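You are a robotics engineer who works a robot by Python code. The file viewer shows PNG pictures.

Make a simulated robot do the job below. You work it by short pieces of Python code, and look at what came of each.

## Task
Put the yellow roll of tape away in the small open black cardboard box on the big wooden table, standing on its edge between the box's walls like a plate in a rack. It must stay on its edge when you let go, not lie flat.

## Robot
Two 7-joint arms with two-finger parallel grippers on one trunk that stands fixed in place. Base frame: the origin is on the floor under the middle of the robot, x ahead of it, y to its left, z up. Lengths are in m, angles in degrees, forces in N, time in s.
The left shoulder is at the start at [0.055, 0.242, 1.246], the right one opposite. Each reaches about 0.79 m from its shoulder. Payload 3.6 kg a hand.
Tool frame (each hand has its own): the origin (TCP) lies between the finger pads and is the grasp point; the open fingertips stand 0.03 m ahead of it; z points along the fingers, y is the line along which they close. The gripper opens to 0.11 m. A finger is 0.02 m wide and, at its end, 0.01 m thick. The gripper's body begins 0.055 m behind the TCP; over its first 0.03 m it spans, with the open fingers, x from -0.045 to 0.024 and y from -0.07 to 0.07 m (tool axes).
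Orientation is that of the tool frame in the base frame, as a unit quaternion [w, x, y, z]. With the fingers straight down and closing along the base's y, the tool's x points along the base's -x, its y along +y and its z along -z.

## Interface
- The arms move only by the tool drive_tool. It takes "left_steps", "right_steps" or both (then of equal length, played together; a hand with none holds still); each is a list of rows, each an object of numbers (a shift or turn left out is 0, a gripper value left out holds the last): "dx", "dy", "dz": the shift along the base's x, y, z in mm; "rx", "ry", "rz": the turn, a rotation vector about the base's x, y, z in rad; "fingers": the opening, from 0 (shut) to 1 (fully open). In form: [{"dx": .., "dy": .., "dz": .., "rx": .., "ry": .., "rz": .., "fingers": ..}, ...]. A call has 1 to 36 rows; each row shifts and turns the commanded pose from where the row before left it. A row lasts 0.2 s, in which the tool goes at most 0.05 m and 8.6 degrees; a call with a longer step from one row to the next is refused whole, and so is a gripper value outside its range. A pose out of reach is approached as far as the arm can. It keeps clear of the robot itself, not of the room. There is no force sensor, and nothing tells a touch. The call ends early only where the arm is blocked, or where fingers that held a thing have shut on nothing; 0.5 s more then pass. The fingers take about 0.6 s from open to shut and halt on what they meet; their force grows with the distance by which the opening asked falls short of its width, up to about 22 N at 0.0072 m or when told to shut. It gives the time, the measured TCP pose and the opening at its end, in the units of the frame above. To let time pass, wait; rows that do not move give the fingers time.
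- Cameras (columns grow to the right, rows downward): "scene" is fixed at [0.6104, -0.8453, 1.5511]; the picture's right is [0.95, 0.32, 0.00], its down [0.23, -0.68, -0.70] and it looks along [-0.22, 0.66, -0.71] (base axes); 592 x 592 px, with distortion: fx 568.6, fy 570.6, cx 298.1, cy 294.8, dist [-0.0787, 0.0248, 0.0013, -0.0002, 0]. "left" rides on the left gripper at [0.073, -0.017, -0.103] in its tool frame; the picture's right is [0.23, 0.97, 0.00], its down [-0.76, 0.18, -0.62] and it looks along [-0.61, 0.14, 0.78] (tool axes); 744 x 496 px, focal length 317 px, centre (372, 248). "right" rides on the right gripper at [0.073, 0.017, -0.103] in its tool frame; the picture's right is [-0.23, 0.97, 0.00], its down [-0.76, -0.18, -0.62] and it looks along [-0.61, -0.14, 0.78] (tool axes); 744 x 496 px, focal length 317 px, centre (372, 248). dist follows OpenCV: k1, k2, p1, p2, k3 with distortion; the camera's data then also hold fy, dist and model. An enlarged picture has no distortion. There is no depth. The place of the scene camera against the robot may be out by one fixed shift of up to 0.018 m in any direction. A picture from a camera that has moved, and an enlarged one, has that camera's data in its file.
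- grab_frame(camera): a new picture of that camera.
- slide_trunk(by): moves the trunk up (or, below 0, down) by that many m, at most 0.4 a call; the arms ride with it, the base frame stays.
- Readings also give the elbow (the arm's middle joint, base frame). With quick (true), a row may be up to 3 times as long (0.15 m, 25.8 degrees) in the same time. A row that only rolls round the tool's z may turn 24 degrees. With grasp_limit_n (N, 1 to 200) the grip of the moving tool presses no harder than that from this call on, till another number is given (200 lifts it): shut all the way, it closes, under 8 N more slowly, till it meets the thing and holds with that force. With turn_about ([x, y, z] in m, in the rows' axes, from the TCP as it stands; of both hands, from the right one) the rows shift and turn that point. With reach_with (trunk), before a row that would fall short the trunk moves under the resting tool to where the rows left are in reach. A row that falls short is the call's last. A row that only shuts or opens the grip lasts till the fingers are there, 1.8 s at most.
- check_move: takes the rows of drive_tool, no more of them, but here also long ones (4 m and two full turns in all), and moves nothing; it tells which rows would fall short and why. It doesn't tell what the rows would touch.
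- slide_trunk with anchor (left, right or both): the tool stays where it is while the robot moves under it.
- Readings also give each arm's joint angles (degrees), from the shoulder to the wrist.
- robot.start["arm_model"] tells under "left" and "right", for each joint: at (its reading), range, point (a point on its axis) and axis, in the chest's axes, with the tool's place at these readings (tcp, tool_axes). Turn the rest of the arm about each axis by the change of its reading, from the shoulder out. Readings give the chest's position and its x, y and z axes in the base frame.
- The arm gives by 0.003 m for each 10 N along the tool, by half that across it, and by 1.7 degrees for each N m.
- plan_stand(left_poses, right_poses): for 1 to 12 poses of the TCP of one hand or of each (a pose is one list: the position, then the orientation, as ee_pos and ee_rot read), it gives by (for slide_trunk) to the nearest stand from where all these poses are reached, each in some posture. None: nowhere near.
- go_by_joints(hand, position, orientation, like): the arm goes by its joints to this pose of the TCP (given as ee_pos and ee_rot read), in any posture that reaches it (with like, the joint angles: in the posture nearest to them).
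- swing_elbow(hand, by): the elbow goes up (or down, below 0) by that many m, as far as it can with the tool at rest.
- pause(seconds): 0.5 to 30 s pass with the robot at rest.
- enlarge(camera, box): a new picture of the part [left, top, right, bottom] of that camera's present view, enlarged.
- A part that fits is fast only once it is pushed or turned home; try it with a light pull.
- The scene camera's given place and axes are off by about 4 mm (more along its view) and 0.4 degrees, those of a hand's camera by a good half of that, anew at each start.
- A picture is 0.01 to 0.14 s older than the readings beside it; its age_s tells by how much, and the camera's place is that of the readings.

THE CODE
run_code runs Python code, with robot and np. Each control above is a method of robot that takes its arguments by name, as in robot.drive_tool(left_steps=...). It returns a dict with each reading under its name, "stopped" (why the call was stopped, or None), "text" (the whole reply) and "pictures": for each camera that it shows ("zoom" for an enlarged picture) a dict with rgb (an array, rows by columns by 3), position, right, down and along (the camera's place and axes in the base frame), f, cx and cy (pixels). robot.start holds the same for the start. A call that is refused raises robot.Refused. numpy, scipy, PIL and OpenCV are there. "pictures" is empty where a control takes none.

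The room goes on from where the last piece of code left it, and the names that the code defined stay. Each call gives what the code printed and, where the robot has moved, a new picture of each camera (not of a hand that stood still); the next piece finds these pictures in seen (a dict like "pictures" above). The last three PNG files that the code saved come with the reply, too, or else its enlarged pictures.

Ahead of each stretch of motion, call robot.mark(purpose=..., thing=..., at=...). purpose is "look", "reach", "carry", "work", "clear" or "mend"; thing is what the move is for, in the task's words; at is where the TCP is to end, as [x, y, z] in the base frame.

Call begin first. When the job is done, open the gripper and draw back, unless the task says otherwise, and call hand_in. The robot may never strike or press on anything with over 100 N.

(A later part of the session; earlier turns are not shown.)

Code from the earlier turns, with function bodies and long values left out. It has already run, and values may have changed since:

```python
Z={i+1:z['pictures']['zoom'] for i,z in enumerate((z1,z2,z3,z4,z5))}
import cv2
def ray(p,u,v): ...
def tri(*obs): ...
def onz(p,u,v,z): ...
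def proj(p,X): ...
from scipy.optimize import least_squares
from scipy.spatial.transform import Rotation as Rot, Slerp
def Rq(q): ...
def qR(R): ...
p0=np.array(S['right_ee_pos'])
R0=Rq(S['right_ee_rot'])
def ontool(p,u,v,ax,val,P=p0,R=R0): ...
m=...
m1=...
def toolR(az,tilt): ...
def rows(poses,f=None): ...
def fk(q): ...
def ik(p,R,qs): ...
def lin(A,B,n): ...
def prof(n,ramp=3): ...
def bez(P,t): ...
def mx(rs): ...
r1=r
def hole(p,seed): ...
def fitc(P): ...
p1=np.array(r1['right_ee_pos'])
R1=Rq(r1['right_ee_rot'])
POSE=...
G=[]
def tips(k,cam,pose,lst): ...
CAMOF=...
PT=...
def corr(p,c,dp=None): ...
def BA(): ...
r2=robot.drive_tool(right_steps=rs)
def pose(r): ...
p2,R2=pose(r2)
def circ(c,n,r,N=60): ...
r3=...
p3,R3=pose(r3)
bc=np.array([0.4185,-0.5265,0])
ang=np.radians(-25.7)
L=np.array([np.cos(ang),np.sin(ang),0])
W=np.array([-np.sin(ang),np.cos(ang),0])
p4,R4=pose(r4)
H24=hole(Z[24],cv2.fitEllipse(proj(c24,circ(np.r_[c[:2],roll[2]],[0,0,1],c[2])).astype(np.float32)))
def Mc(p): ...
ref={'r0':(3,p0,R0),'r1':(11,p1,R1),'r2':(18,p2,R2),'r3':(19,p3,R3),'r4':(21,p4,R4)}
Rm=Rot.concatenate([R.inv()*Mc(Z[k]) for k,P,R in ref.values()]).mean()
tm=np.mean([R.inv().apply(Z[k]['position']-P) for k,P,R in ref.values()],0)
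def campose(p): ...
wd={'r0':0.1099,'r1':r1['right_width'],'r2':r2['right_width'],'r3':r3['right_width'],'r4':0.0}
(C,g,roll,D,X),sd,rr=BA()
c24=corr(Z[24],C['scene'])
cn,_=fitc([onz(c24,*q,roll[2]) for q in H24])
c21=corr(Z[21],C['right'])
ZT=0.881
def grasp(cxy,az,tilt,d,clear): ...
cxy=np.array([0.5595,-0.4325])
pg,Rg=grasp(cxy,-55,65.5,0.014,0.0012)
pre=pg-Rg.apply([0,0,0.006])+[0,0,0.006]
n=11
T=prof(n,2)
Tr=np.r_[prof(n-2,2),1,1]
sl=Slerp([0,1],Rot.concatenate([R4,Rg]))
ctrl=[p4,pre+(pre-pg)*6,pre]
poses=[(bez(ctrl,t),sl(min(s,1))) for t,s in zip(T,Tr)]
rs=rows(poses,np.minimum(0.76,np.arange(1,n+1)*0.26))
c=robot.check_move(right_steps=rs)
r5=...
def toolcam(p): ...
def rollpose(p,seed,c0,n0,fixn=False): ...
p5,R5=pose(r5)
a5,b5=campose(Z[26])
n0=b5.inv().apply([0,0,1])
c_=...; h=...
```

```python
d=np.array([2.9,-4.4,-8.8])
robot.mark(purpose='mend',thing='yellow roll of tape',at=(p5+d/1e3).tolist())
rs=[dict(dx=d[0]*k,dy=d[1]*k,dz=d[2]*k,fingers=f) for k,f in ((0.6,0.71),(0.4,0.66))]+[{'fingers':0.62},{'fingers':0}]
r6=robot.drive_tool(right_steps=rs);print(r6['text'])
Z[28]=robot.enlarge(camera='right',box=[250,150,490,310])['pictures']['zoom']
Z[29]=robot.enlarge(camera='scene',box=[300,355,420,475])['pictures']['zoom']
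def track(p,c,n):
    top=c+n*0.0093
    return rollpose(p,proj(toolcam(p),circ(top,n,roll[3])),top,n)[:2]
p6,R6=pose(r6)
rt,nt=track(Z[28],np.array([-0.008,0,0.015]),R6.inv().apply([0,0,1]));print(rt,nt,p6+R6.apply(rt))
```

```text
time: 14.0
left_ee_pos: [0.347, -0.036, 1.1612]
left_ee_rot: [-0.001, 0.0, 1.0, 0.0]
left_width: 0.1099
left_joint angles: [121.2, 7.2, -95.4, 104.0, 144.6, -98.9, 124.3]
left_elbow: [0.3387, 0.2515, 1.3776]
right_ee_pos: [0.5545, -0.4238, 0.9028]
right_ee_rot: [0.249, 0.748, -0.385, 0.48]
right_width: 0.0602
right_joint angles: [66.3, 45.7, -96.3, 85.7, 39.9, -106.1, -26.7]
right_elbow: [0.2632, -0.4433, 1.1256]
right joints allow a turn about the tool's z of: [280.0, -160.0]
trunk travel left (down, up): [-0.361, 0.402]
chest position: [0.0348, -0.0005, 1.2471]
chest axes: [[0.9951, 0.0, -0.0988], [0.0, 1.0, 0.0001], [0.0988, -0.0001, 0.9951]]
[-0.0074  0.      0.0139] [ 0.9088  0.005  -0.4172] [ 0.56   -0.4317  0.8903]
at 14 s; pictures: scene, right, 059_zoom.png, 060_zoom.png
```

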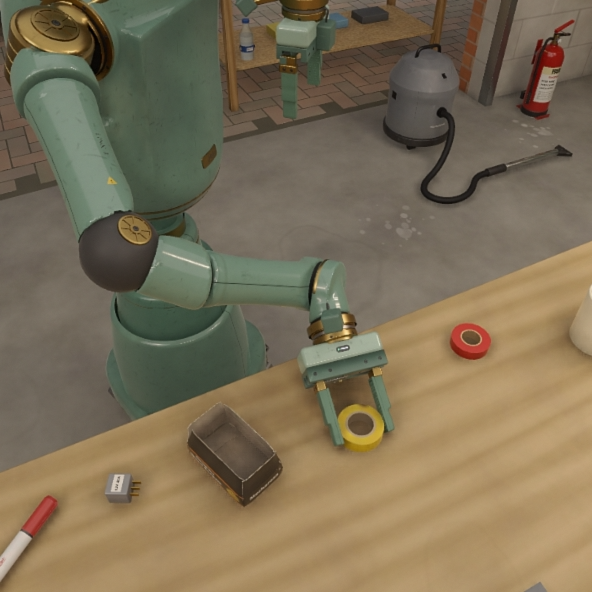

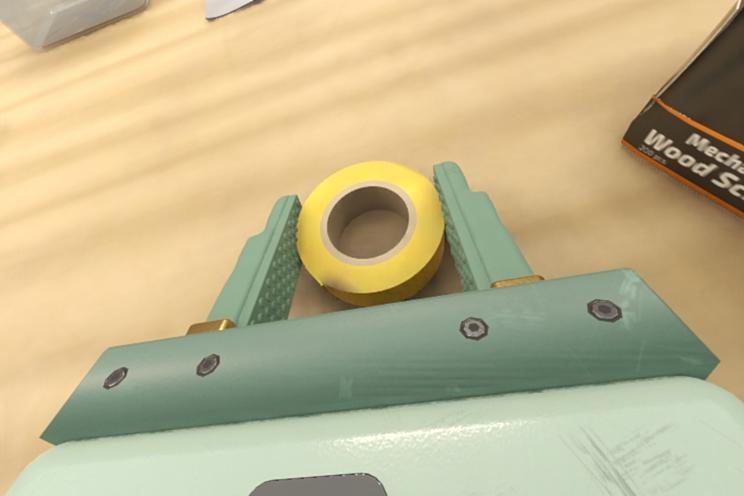

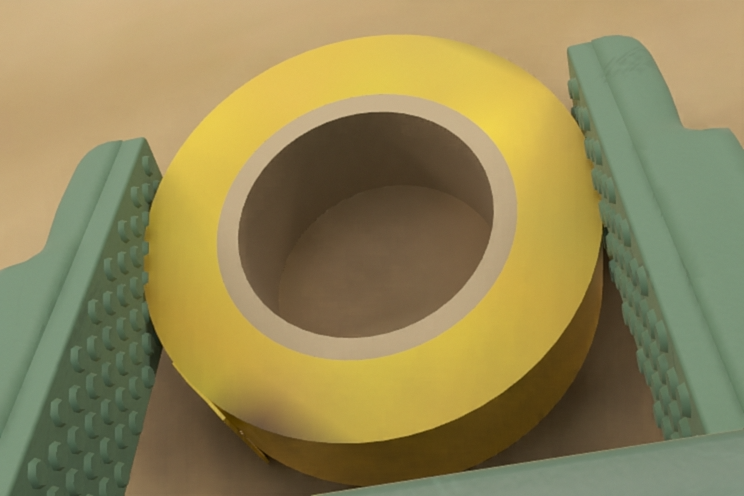

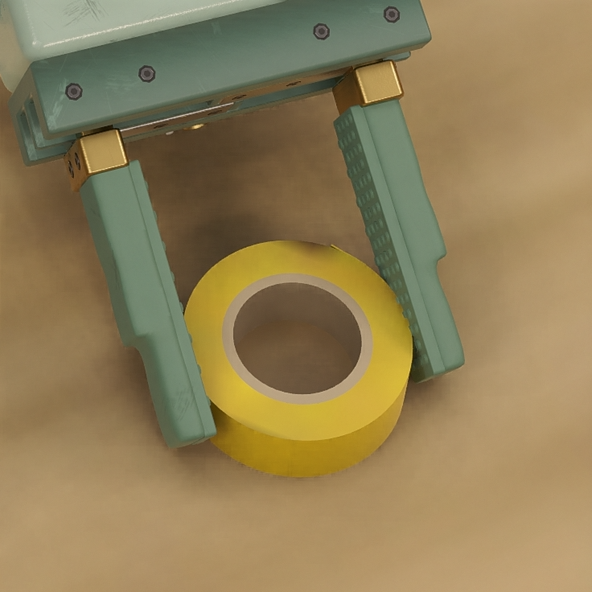

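```python
robot.mark(purpose='carry',thing='yellow roll of tape',at=(p6+[0,0,0.02]).tolist())
r7=robot.drive_tool(right_steps=[dict(dz=z,fingers=0) for z in (4,8,8)]);print(r7['text'])
Z[30]=robot.enlarge(camera='right',box=[250,150,490,310])['pictures']['zoom']
Z[31]=robot.enlarge(camera='scene',box=[300,345,420,465])['pictures']['zoom']
p7,R7=pose(r7)
print(rt,nt);print(track(Z[30],rt,nt))
```

```text
time: 15.0
left_ee_pos: [0.347, -0.0361, 1.1612]
left_ee_rot: [-0.002, 0.0, 1.0, 0.0]
left_width: 0.1099
left_joint angles: [121.1, 7.2, -95.5, 104.0, 144.5, -98.9, 124.3]
left_elbow: [0.3387, 0.2515, 1.3776]
right_ee_pos: [0.555, -0.4228, 0.9227]
right_ee_rot: [0.248, 0.748, -0.386, 0.48]
right_width: 0.0602
right_joint angles: [68.6, 47.3, -96.4, 89.1, 42.6, -108.6, -26.9]
right_elbow: [0.2594, -0.452, 1.1365]
right joints allow a turn about the tool's z of: [290.0, -160.0]
trunk travel left (down, up): [-0.361, 0.402]
chest position: [0.0347, -0.0006, 1.2475]
chest axes: [[0.9951, 0.0, -0.0986], [0.0, 1.0, 0.0002], [0.0986, -0.0002, 0.9951]]
[-0.0074  0.      0.0139] [ 0.9088  0.005  -0.4172]
(array([-0.0073,  0.    ,  0.0138]), array([ 0.9095,  0.0052, -0.4156]))
at 15 s; pictures: scene, right, 063_zoom.png, 064_zoom.png
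```

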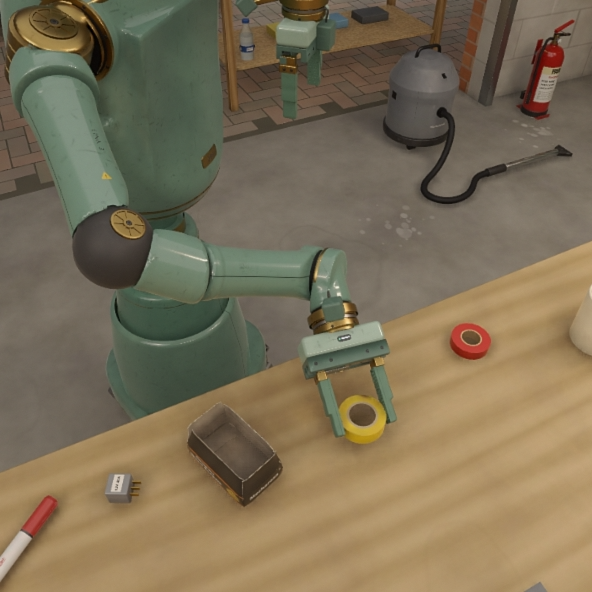

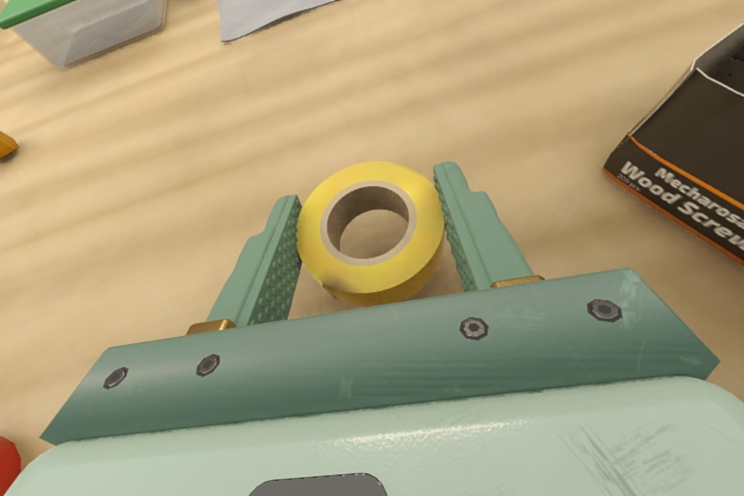

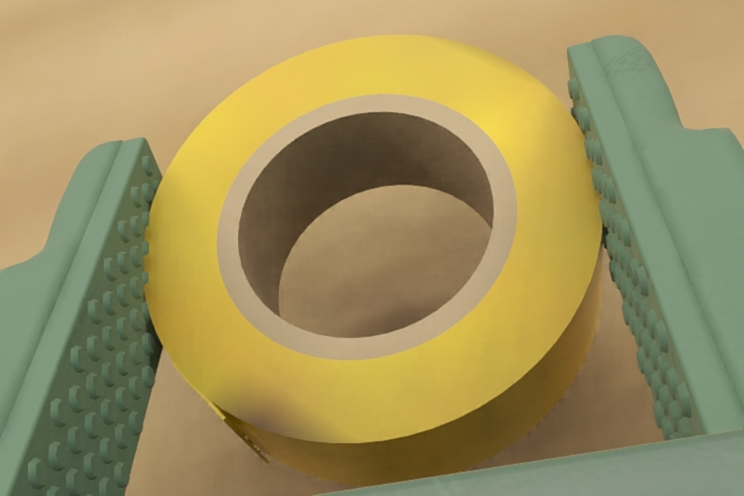

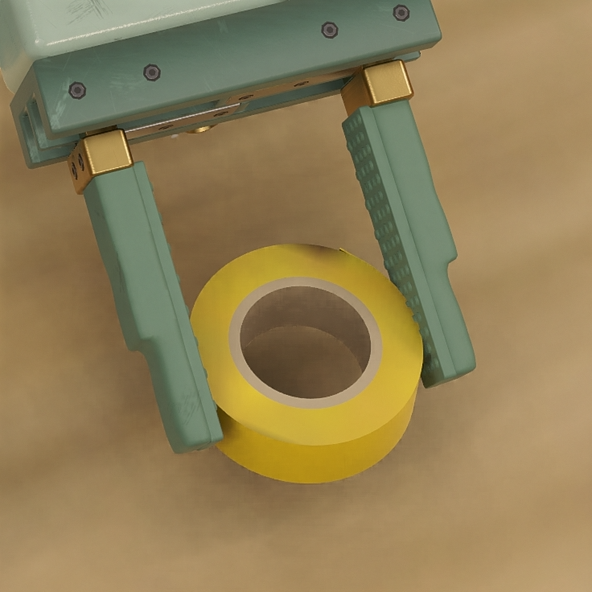

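```python
zm=np.mean([X[k][2] for k in ('A+','A-','B+','Ln','Rn')])
c1=corr(Z[1],C['scene']);c3=corr(Z[3],C['right'],(p0,D['r0']))
E={k:np.array([onz(c1,*q,zm) for q in m1[k]]+[onz(c3,*q,zm) for q in m[k]]) for k in m}
lim={k:float(np.median((E[k]-bc)@(L if k in 'AB' else W))) for k in E};print(zm,lim)
bc=bc+L*(lim['A']+lim['B'])/2+W*(lim['R']+lim['L'])/2;print(bc)
Rp=toolR(np.degrees(ang)-90,-np.degrees(np.arctan2(-nt[2],nt[0])));print(Rp.apply(nt))
rc=bc+W*0.010+[0,0,ZT+0.002+0.0307];pp=rc-Rp.apply(rt)
for sx in (1,-1):
    a=pp+Rp.apply([sx*0.011,0,0.03]);d=Rp.apply([0,0,-1]);b=a+d*(zm-a[2])/d[2];print('tip w',(a-bc)@W,a[2],'mouth w',(b-bc)@W)
hover=pp+[0,0,zm+0.008-(ZT+0.002)]
n=19;T=prof(n,3)
sl=Slerp([0,1],Rot.concatenate([R7,Rp]))
ctrl=[p7,p7+[-0.015,-0.01,0.08],hover+[0.015,0.01,0.04],hover]
poses=[(bez(ctrl,t),sl(min(t,1))) for t in T]
rs=rows(poses,np.zeros(n));print(mx(rs))
ok=True
for p,R in poses:
    pts=np.vstack([circ(p+R.apply(rt+s*0.0095*nt),R.apply(nt),0.031) for s in (1,-1)]+[p+R.apply([[a,b,0.03] for a in (-.01,.01) for b in (-.045,.045)])])
    near=(np.abs((pts-bc)@L)<0.07)&(np.abs((pts-bc)@W)<0.05)
    if near.any(): print(round(pts[near,2].min()-zm,4),end=' ');ok&=pts[near,2].min()>zm+0.005
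c=robot.check_move(right_steps=rs);print(c['text'],ok)
if ok and 'every row' in c['text']:
    robot.mark(purpose='carry',thing='yellow roll of tape',at=pp.tolist())
    r8=robot.drive_tool(right_steps=rs);print(r8['text']);print(hover,qR(Rp))
    Z[32]=robot.enlarge(camera='right',box=[250,150,490,310])['pictures']['zoom']
    Z[33]=robot.enlarge(camera='scene',box=[155,350,315,510])['pictures']['zoom']
    Z[34]=robot.enlarge(camera='right',box=[160,0,550,260])['pictures']['zoom']
    print(rt,nt);print(track(Z[32],rt,nt))
```

```text
0.9345483229752732 {'A': -0.052087069989633916, 'R': 0.027486246081381446, 'B': 0.051489921952063825, 'L': -0.02637690659120022}
[ 0.4185 -0.5259  0.    ]
[-0.4381 -0.8989 -0.    ]
tip w -6.225165583370629e-06 0.8914260546182076 mouth w -0.019803829677476934
tip w 0.019987360950555127 0.9006051893386783 mouth w 0.004403933611637118
(np.float64(14.930945296773327), np.float64(6.392508454968491))
0.0282 0.0299 0.0226 0.0223 0.022 0.0208 0.0186 0.0155 0.012 0.0092 0.0077 every row is in reach True
time: 19.2
left_ee_pos: [0.3469, -0.0362, 1.1612]
left_ee_rot: [-0.002, -0.001, 1.0, 0.0]
left_width: 0.1099
left_joint angles: [121.1, 7.2, -95.5, 104.0, 144.5, -98.9, 124.3]
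left_elbow: [0.3387, 0.2515, 1.3776]
right_ee_pos: [0.4173, -0.5288, 0.9832]
right_ee_rot: [0.18, -0.521, 0.826, 0.117]
right_width: 0.0602
right_joint angles: [65.0, 85.2, -73.3, 81.0, 137.9, -81.3, -53.3]
right_elbow: [0.1063, -0.5496, 1.2262]
right joints allow a turn about the tool's z of: [220.0, -120.0]
trunk travel left (down, up): [-0.361, 0.402]
chest position: [0.0346, -0.0008, 1.2475]
chest axes: [[0.9951, 0.0, -0.0985], [0.0, 1.0, 0.0003], [0.0985, -0.0003, 0.9951]]
[ 0.4174 -0.5282  0.9828] [0.18079727132521167, -0.5198632469049576, 0.8271287015786177, 0.11363389557549708]
[-0.0074  0.      0.0139] [ 0.9088  0.005  -0.4172]
(array([-0.008 , -0.0006,  0.0147]), array([ 0.9088,  0.0892, -0.4076]))
at 19 s; pictures: scene, right, 068_zoom.png, 069_zoom.png, 070_zoom.png
```

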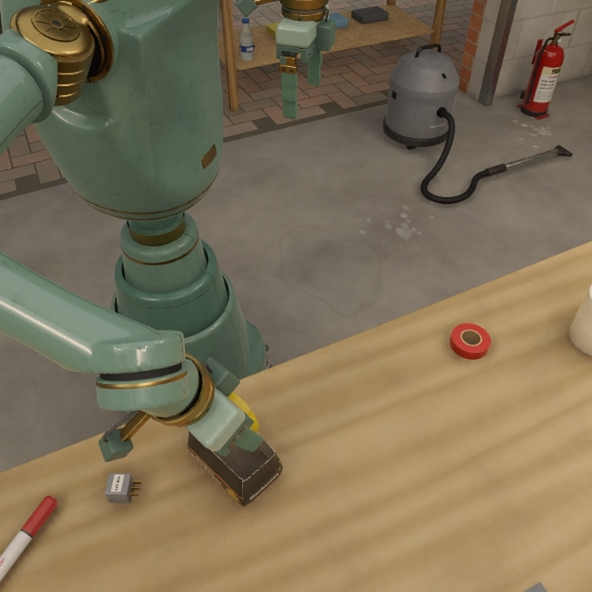

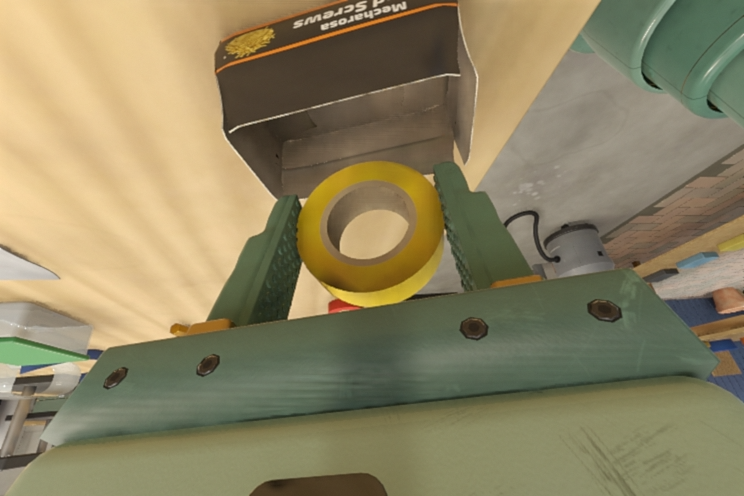

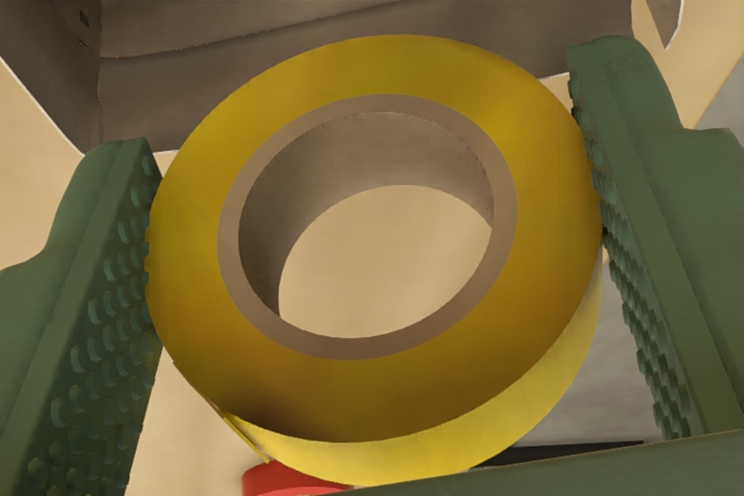

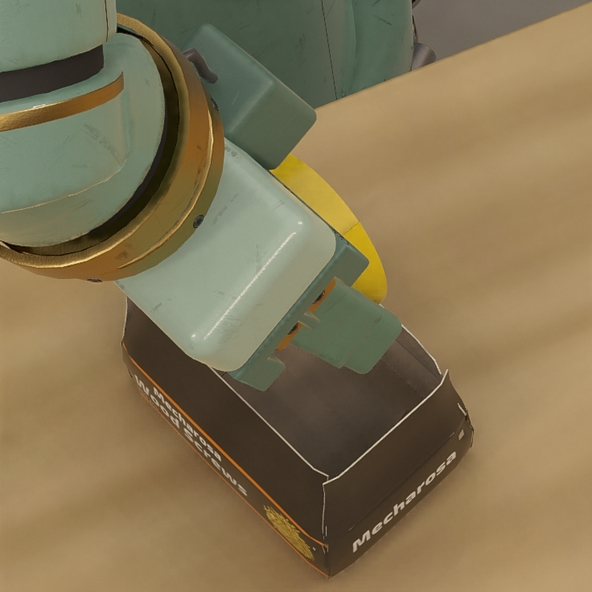

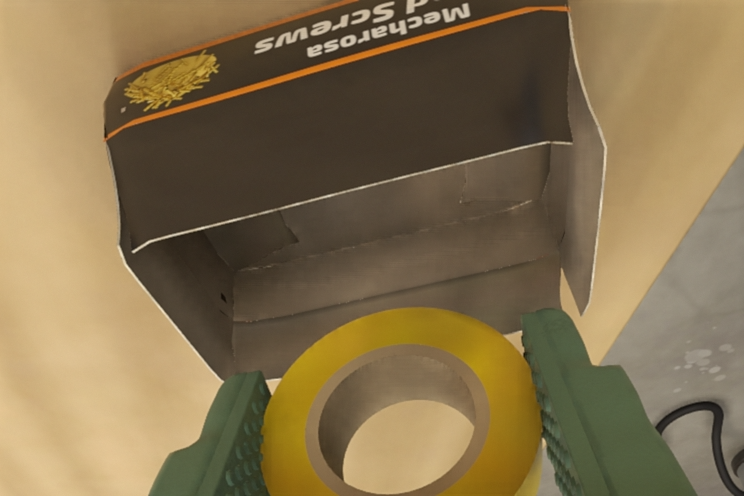

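```python
p8,R8=pose(r8);a8,b8=campose(Z[34]);print((a8-p8)*1e3,np.degrees((b8*R8.inv()).as_rotvec()))
c34=corr(Z[34],C['right']);c25=corr(Z[25],C['right'])
def bx(P):P=np.atleast_2d(P);return (np.c_[(P-bc)@L,(P-bc)@W,P[:,2]-ZT]*1e3).round(1)
for nm,a,b in [('A-',(68,163),(605,148)),('A+',(233,33),(585,315)),('Ln',(90,169),(571,143)),('Lf',(338,414),(133,251)),('B-',(332,424),(119,247)),('floor',(308,202),(463,203)),('floorc',(270,138),(531,202))]:
    P,e=tri((c1,*a),(c34,*b));print(nm,bx(P),e)
m34={'A':[(605,148),(604,185),(598,240),(592,285),(585,315)],'B':[(119,247),(126,266),(170,320),(215,372)],'L':[(152,240),(250,216),(350,192),(450,166),(550,142)],'R':[(272,379),(512,334)]}
for k in m34:print(k,bx(np.array([onz(c34,*q,zm) for q in m34[k]]))[:,:2].tolist())
print('roll',bx(a8+b8.apply(rt)),'axis',b8.apply(nt)@L,b8.apply(nt)[2],R8.apply(nt)[2])
print('finger outer',bx(a8+b8.apply([[x,y,z] for y in (-0.045,0.045) for x in (-.011,.011) for z in (0,)])))
Z[35]=robot.enlarge(camera='right',box=[255,50,465,190])['pictures']['zoom']
```

```text
[-1.4541 -1.3617 -0.8774] [ 0.0179  0.0131 -0.1376]
A- [[-50.  -29.   57.1]] [0.0014, 0.0014]
A+ [[-52.   27.1  51.6]] [0.0001, 0.0001]
Ln [[-46.8 -25.2  50.2]] [0.0004, 0.0004]
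Lf [[ 49.  -26.1  51.5]] [0.0007, 0.0007]
B- [[ 50.4 -29.   52.8]] [0.0006, 0.0006]
floor [[-25.8  25.6  -1.4]] [0.0002, 0.0002]
floorc [[-47.5  30.7   0. ]] [0.0002, 0.0002]
A [[-52.4, -25.1], [-52.9, -16.3], [-52.9, -1.2], [-52.6, 13.6], [-51.5, 24.8]]
B [[49.9, -30.3], [51.6, -25.2], [51.8, -7.0], [51.3, 15.4]]
L [[42.4, -29.9], [20.4, -29.8], [-1.1, -29.5], [-21.8, -29.7], [-41.5, -29.4]]
R [[37.8, 23.7], [-31.6, 26.3]]
roll [[-0.6  7.5 91.8]] axis -0.002934341436357205 -0.002497417904886171 -0.0023151629214218064
finger outer [[ 44.5   5.1 105.7]
 [ 44.5 -14.9  96.4]
 [-45.5   4.9 106.2]
 [-45.5 -15.1  97. ]]
at 19 s; pictures: 072_zoom.png
```

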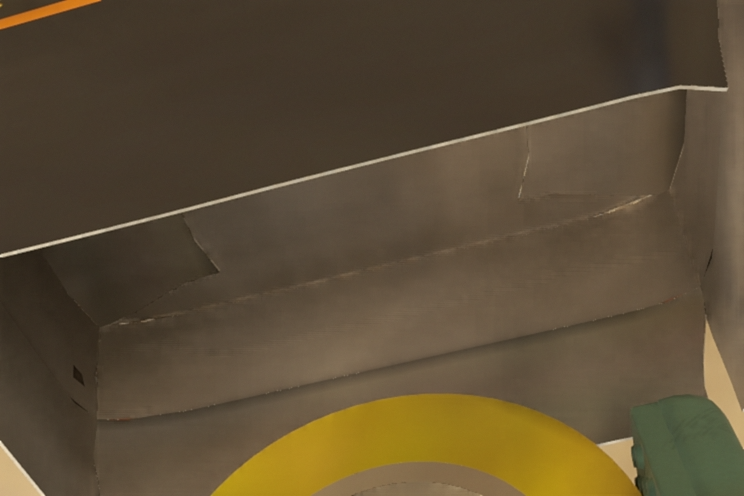

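```python
T=np.cumsum([0,5,10,12,12,9,6,4,2.5])/1e3
tgt=p8+[0.0002,0.0004,-T[-1]]
poses=[(p8+(tgt-p8)*t/T[-1],R8) for t in T]
robot.mark(purpose='carry',thing='yellow roll of tape',at=tgt.tolist())
r9=robot.drive_tool(right_steps=rows(poses,np.zeros(len(T)-1)));print(r9['text']);print(tgt)
Z[36]=robot.enlarge(camera='right',box=[250,150,490,310])['pictures']['zoom']
Z[37]=robot.enlarge(camera='scene',box=[155,350,315,510])['pictures']['zoom']
Z[38]=robot.enlarge(camera='right',box=[160,70,550,330])['pictures']['zoom']
```

```text
time: 21.1
left_ee_pos: [0.3469, -0.0362, 1.1613]
left_ee_rot: [-0.001, -0.001, 1.0, 0.0]
left_width: 0.1099
left_joint angles: [121.1, 7.2, -95.5, 104.0, 144.5, -98.9, 124.3]
left_elbow: [0.3381, 0.2516, 1.3778]
right_ee_pos: [0.4158, -0.5297, 0.9237]
right_ee_rot: [0.179, -0.522, 0.826, 0.116]
right_width: 0.0602
right_joint angles: [58.7, 81.4, -75.3, 76.5, 136.7, -72.3, -61.7]
right_elbow: [0.1178, -0.5467, 1.2061]
right joints allow a turn about the tool's z of: [230.0, -110.0]
trunk travel left (down, up): [-0.361, 0.402]
chest position: [0.0346, -0.0007, 1.2475]
chest axes: [[0.9951, 0.0, -0.0984], [0.0, 1.0, 0.0002], [0.0984, -0.0002, 0.9951]]
[ 0.4175 -0.5284  0.9227]
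at 21 s; pictures: scene, right, 074_zoom.png, 075_zoom.png, 076_zoom.png
```

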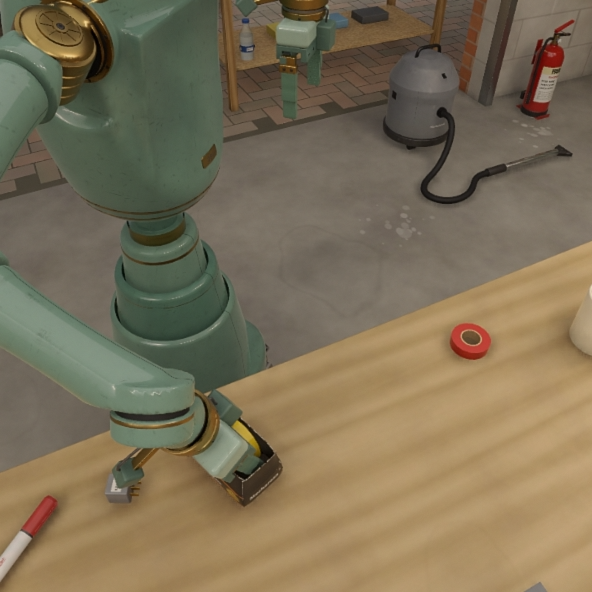

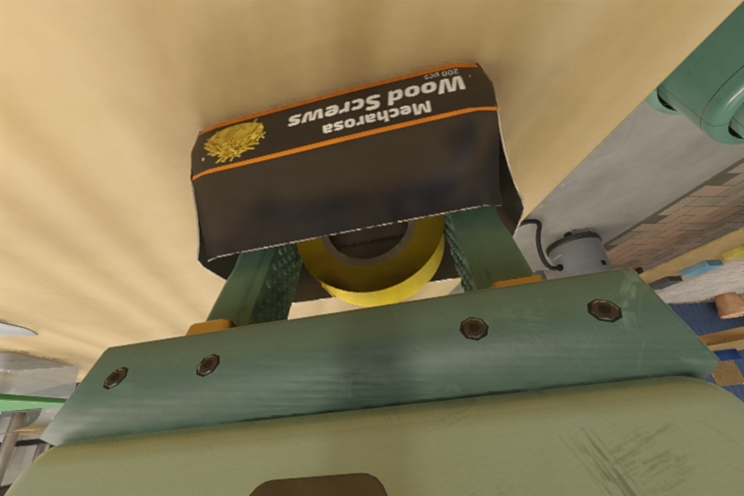

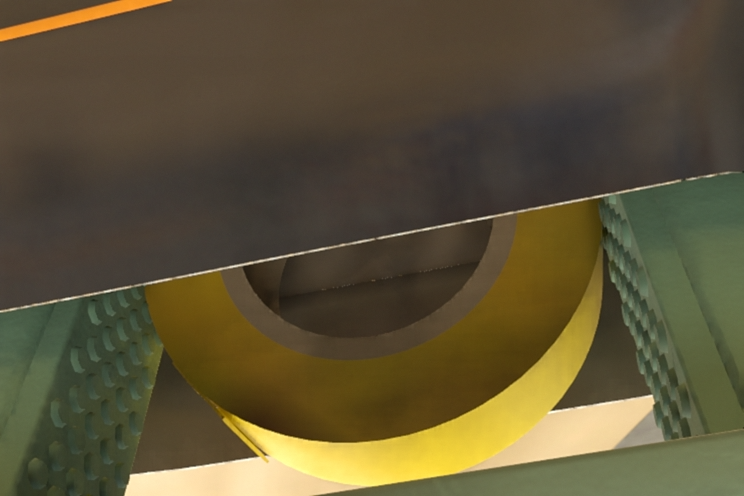

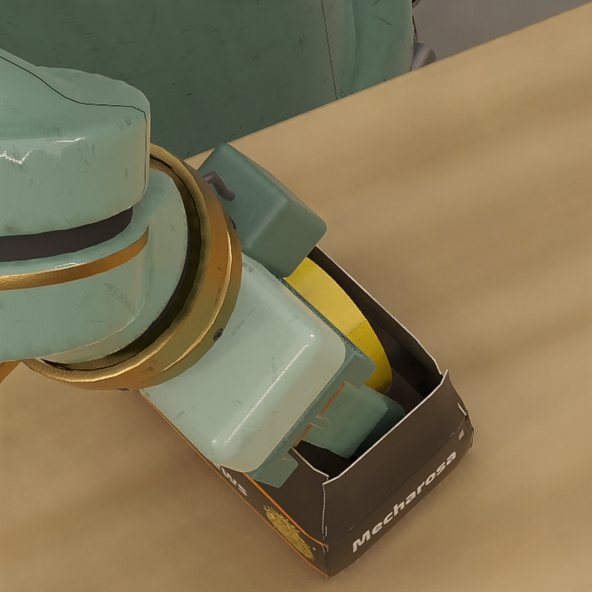

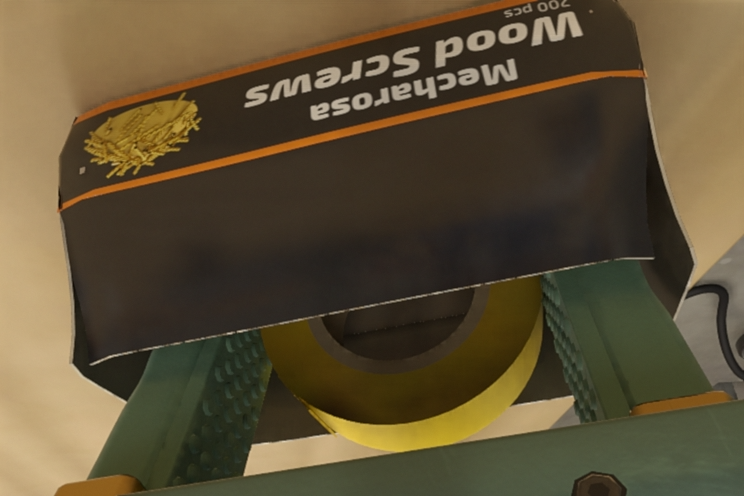

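```python
p9,R9=pose(r9);a9,b9=campose(Z[38]);print((a9-p9)*1e3,np.degrees((b9*R9.inv()).as_rotvec()))
c38=corr(Z[38],C['right'])
for nm,a,b,c in [('Ln',(90,169),(653,258),(571,143)),('Lf',(338,414),(90,364),(133,251)),('B-',(332,424),(72,362),(119,247)),('A-',(68,163),(693,265),(605,148)),('bottom',(340,549),(76,118),(116,78))]:
    P,e=tri((c1,*a),(c38,*b));print(nm,bx(P),e,bx(tri((c1,*a),(c34,*c))[0]))
print('roll',bx(a9+b9.apply(rt)),bx(p9+R9.apply(rt)),'axis',b9.apply(nt)@L,b9.apply(nt)[2])
print('finger outer',bx(a9+b9.apply([[x,y,z] for y in (-0.045,0.045) for x in (.011,) for z in (-0.015,)])))
```

```text
[-1.11    1.2724 -1.317 ] [-0.0168 -0.0969 -0.2537]
Ln [[-46.9 -25.2  51.2]] [0.0003, 0.0003] [[-46.8 -25.2  50.2]]
Lf [[ 48.7 -25.5  51.5]] [0.0002, 0.0002] [[ 49.  -26.1  51.5]]
B- [[ 49.9 -28.4  52.1]] [0.0002, 0.0002] [[ 50.4 -29.   52.8]]
A- [[-50.  -29.3  55.9]] [0.0007, 0.0007] [[-50.  -29.   57.1]]
bottom [[ 53.8 -34.1  -1.3]] [0.0003, 0.0003] [[ 54.1 -34.6  -1.1]]
roll [[-2.4  8.6 31.8]] [[-0.9  7.9 33.1]] axis -0.00343216127706011 0.00012921625650910145
finger outer [[ 42.8 -20.1  50.3]
 [-47.2 -20.3  50.6]]
at 21 s; pictures: none, as the robot has not moved
```

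```python
d=L*1.3+W*0.5+[0,0,-1.6]
robot.mark(purpose='carry',thing='yellow roll of tape',at=(p9+d/1e3).tolist())
r10=robot.drive_tool(right_steps=[dict(dx=d[0],dy=d[1],dz=d[2],fingers=0)]);print(r10['right_ee_pos'],r10['right_ee_rot'],r10['right_width'],r10['stopped'])
p10,R10=pose(r10);print(bx(p10+R10.apply(rt)))
if r10['stopped'] is None:
    robot.mark(purpose='clear',thing='yellow roll of tape',at=p10.tolist())
    r11=robot.drive_tool(right_steps=[dict(fingers=0.62)]);print(r11['text'])
    Z[39]=robot.enlarge(camera='right',box=[250,150,490,310])['pictures']['zoom']
    Z[40]=robot.enlarge(camera='scene',box=[155,350,315,510])['pictures']['zoom']
    Z[41]=robot.enlarge(camera='right',box=[160,70,550,330])['pictures']['zoom']
```

```text
[0.4158, -0.5298, 0.9231] [0.18, -0.52, 0.827, 0.116] 0.0602 None
[[-0.8  7.8 32.5]]
time: 22.2
left_ee_pos: [0.3468, -0.0361, 1.1613]
left_ee_rot: [-0.002, -0.001, 1.0, 0.0]
left_width: 0.1099
left_joint angles: [121.1, 7.2, -95.5, 104.0, 144.6, -98.9, 124.3]
left_elbow: [0.3391, 0.2512, 1.3774]
right_ee_pos: [0.4169, -0.5296, 0.9214]
right_ee_rot: [0.18, -0.52, 0.827, 0.116]
right_width: 0.068
right_joint angles: [58.6, 80.9, -75.3, 76.0, 136.8, -72.3, -61.8]
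right_elbow: [0.1224, -0.5466, 1.2051]
right joints allow a turn about the tool's z of: [240.0, -110.0]
trunk travel left (down, up): [-0.361, 0.402]
chest position: [0.0355, 0.0002, 1.2481]
chest axes: [[0.9951, 0.0001, -0.0984], [-0.0001, 1.0, 0.0002], [0.0984, -0.0002, 0.9951]]
at 23 s; pictures: scene, right, 080_zoom.png, 081_zoom.png, 082_zoom.png
```

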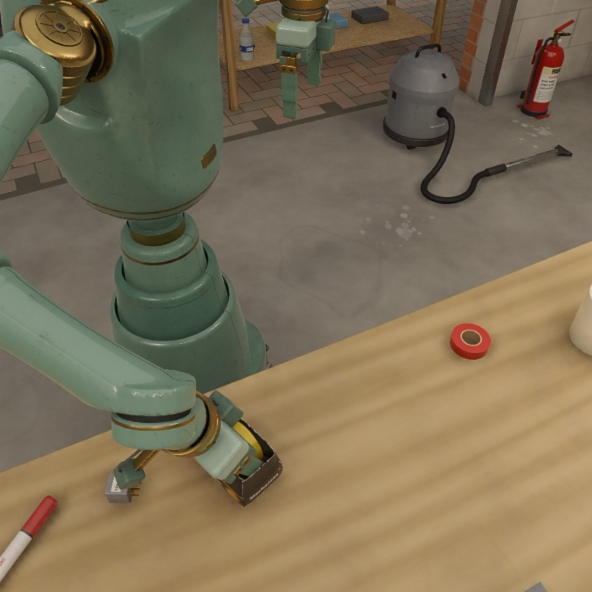

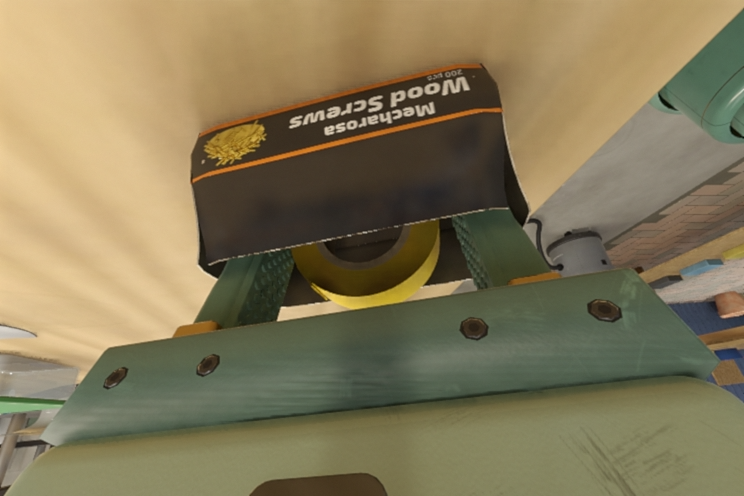

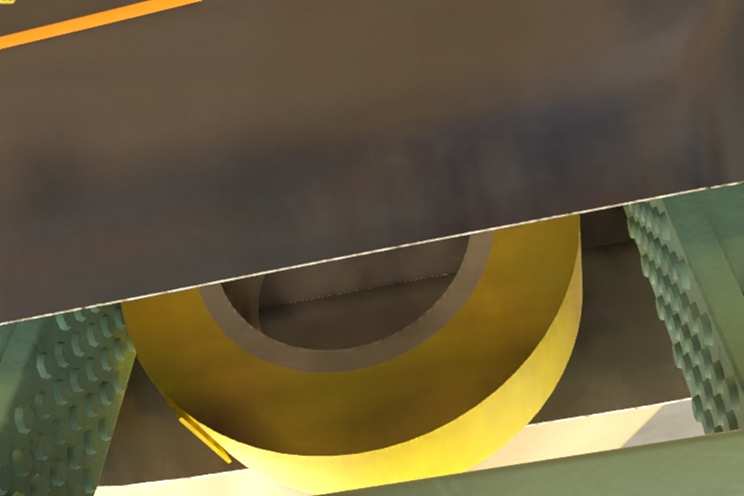

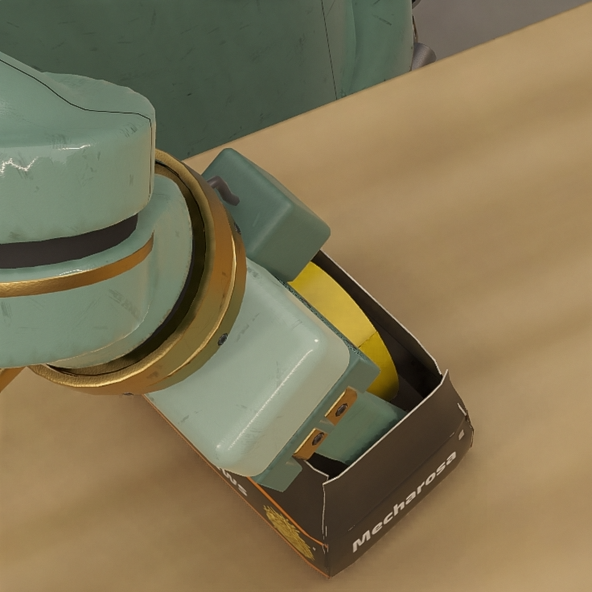

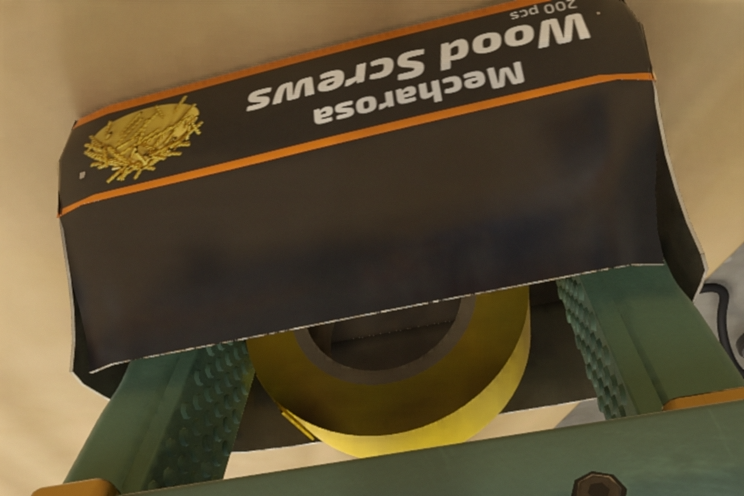

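```python
p11,R11=pose(r11)
dz=[4,7,9,12,16,22,28,28,18,8];f=[0.62]*7+[0.75,0.9,1.0]
robot.mark(purpose='clear',thing='yellow roll of tape',at=(p11+[0,0,sum(dz)/1e3]).tolist())
r12=robot.drive_tool(right_steps=[dict(dz=a,fingers=b) for a,b in zip(dz,f)]);print(r12['text'])
Z[42]=robot.enlarge(camera='scene',box=[175,395,295,515])['pictures']['zoom']
Z[43]=robot.enlarge(camera='right',box=[220,0,460,160])['pictures']['zoom']
```

```text
time: 25.7
left_ee_pos: [0.3469, -0.0362, 1.1612]
left_ee_rot: [-0.002, 0.0, 1.0, 0.001]
left_width: 0.1099
left_joint angles: [121.1, 7.2, -95.5, 104.0, 144.5, -98.9, 124.3]
left_elbow: [0.3391, 0.2512, 1.3774]
right_ee_pos: [0.4181, -0.5287, 1.073]
right_ee_rot: [0.18, -0.519, 0.827, 0.117]
right_width: 0.1097
right_joint angles: [70.9, 87.0, -63.9, 83.2, 142.4, -99.2, -39.1]
right_elbow: [0.0966, -0.5529, 1.239]
right joints allow a turn about the tool's z of: [210.0, -130.0]
trunk travel left (down, up): [-0.361, 0.402]
chest position: [0.0356, 0.0001, 1.2481]
chest axes: [[0.9951, 0.0, -0.0985], [0.0, 1.0, 0.0002], [0.0985, -0.0002, 0.9951]]
at 26 s; pictures: scene, right, 085_zoom.png, 086_zoom.png
```

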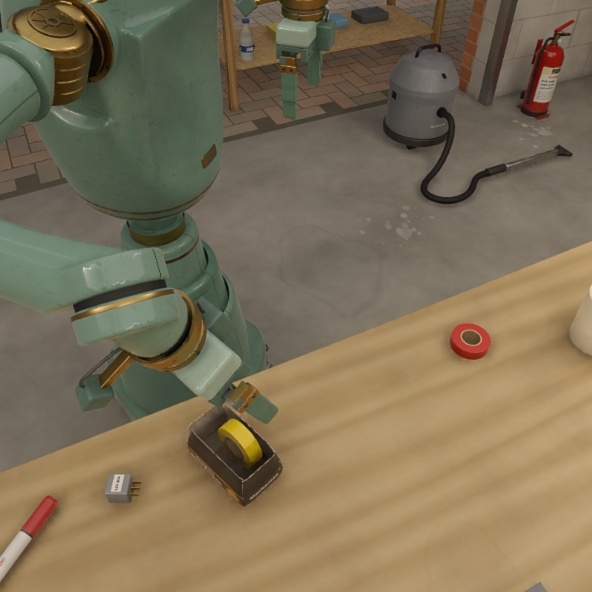

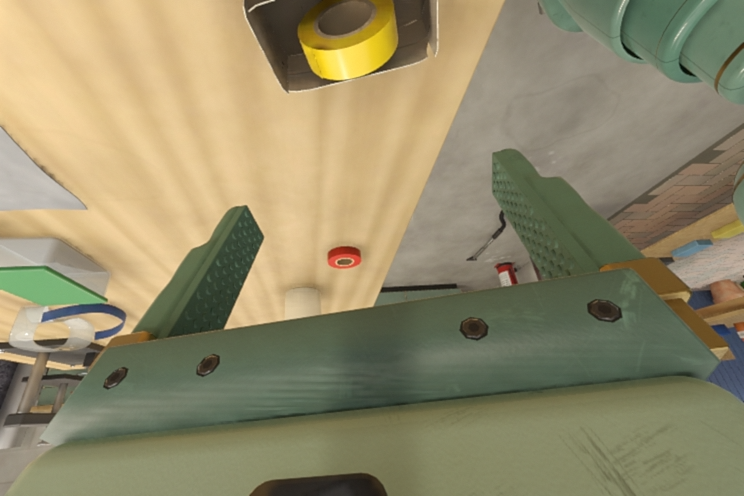

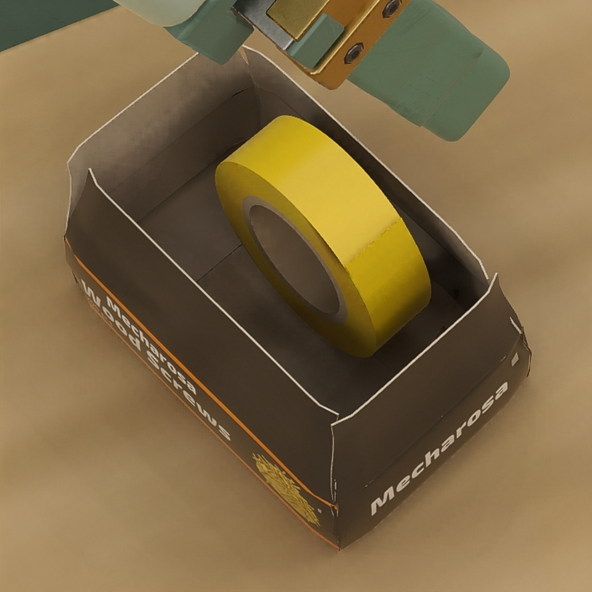

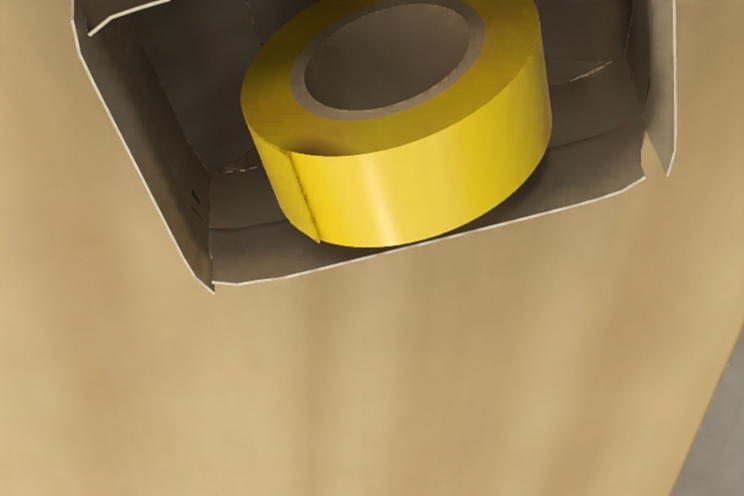

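```python
robot.pause(seconds=2)
Z[44]=robot.enlarge(camera='scene',box=[175,395,295,515])['pictures']['zoom']
def ycen(p):
    h=cv2.cvtColor(np.ascontiguousarray(p['rgb']).astype(np.uint8),cv2.COLOR_RGB2HSV);k=(h[...,0]>19)&(h[...,0]<32)&(h[...,1]>170);k[:105]=0
    return np.argwhere(k).mean(0),k.sum()
print(ycen(Z[42]),ycen(Z[44]))
ca,cb=corr(Z[42],C['scene']),corr(Z[43],C['right'])
A=tri((ca,346,264),(cb,290,152))[0];B=tri((ca,401,217),(cb,321,242))[0];print(bx(A),bx(B),'axis tilt',np.degrees(np.arcsin((B-A)[2]/np.linalg.norm(B-A))))
```

```text
(array([230.5116, 330.2271]), np.int64(24808)) (array([230.4207, 330.3046]), np.int64(24760))
[[21.9  1.2 54.3]] [[22.2 19.6 55.2]] axis tilt 2.8032153628483054
at 28 s; pictures: scene, 089_zoom.png
```

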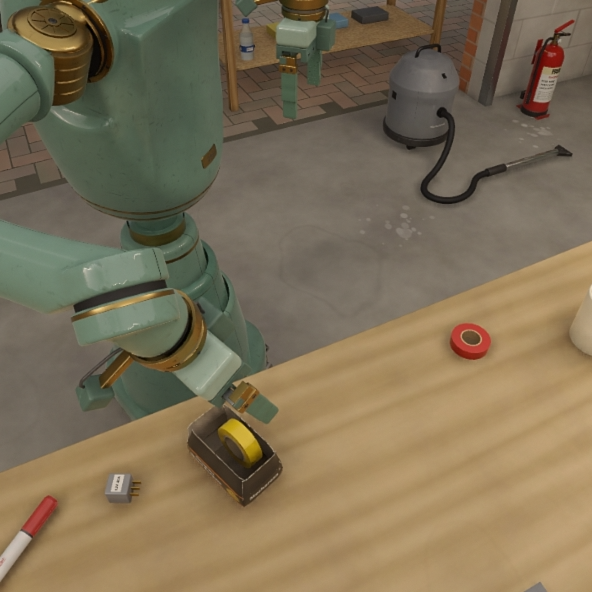

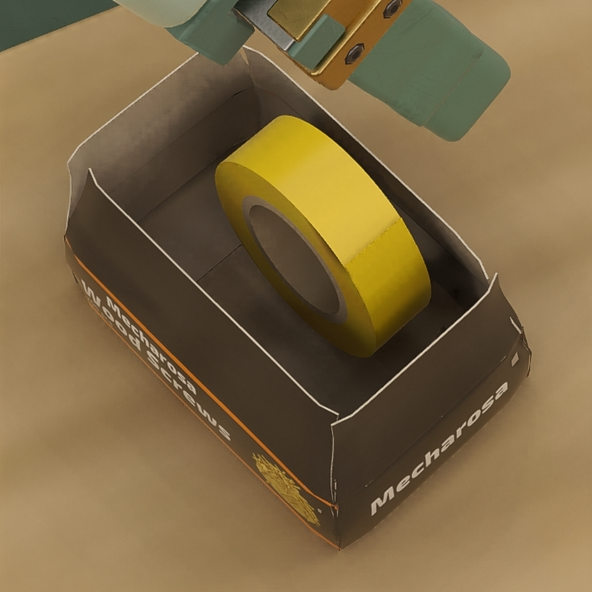

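Request:
hand_in()

```text
Handed in.
```

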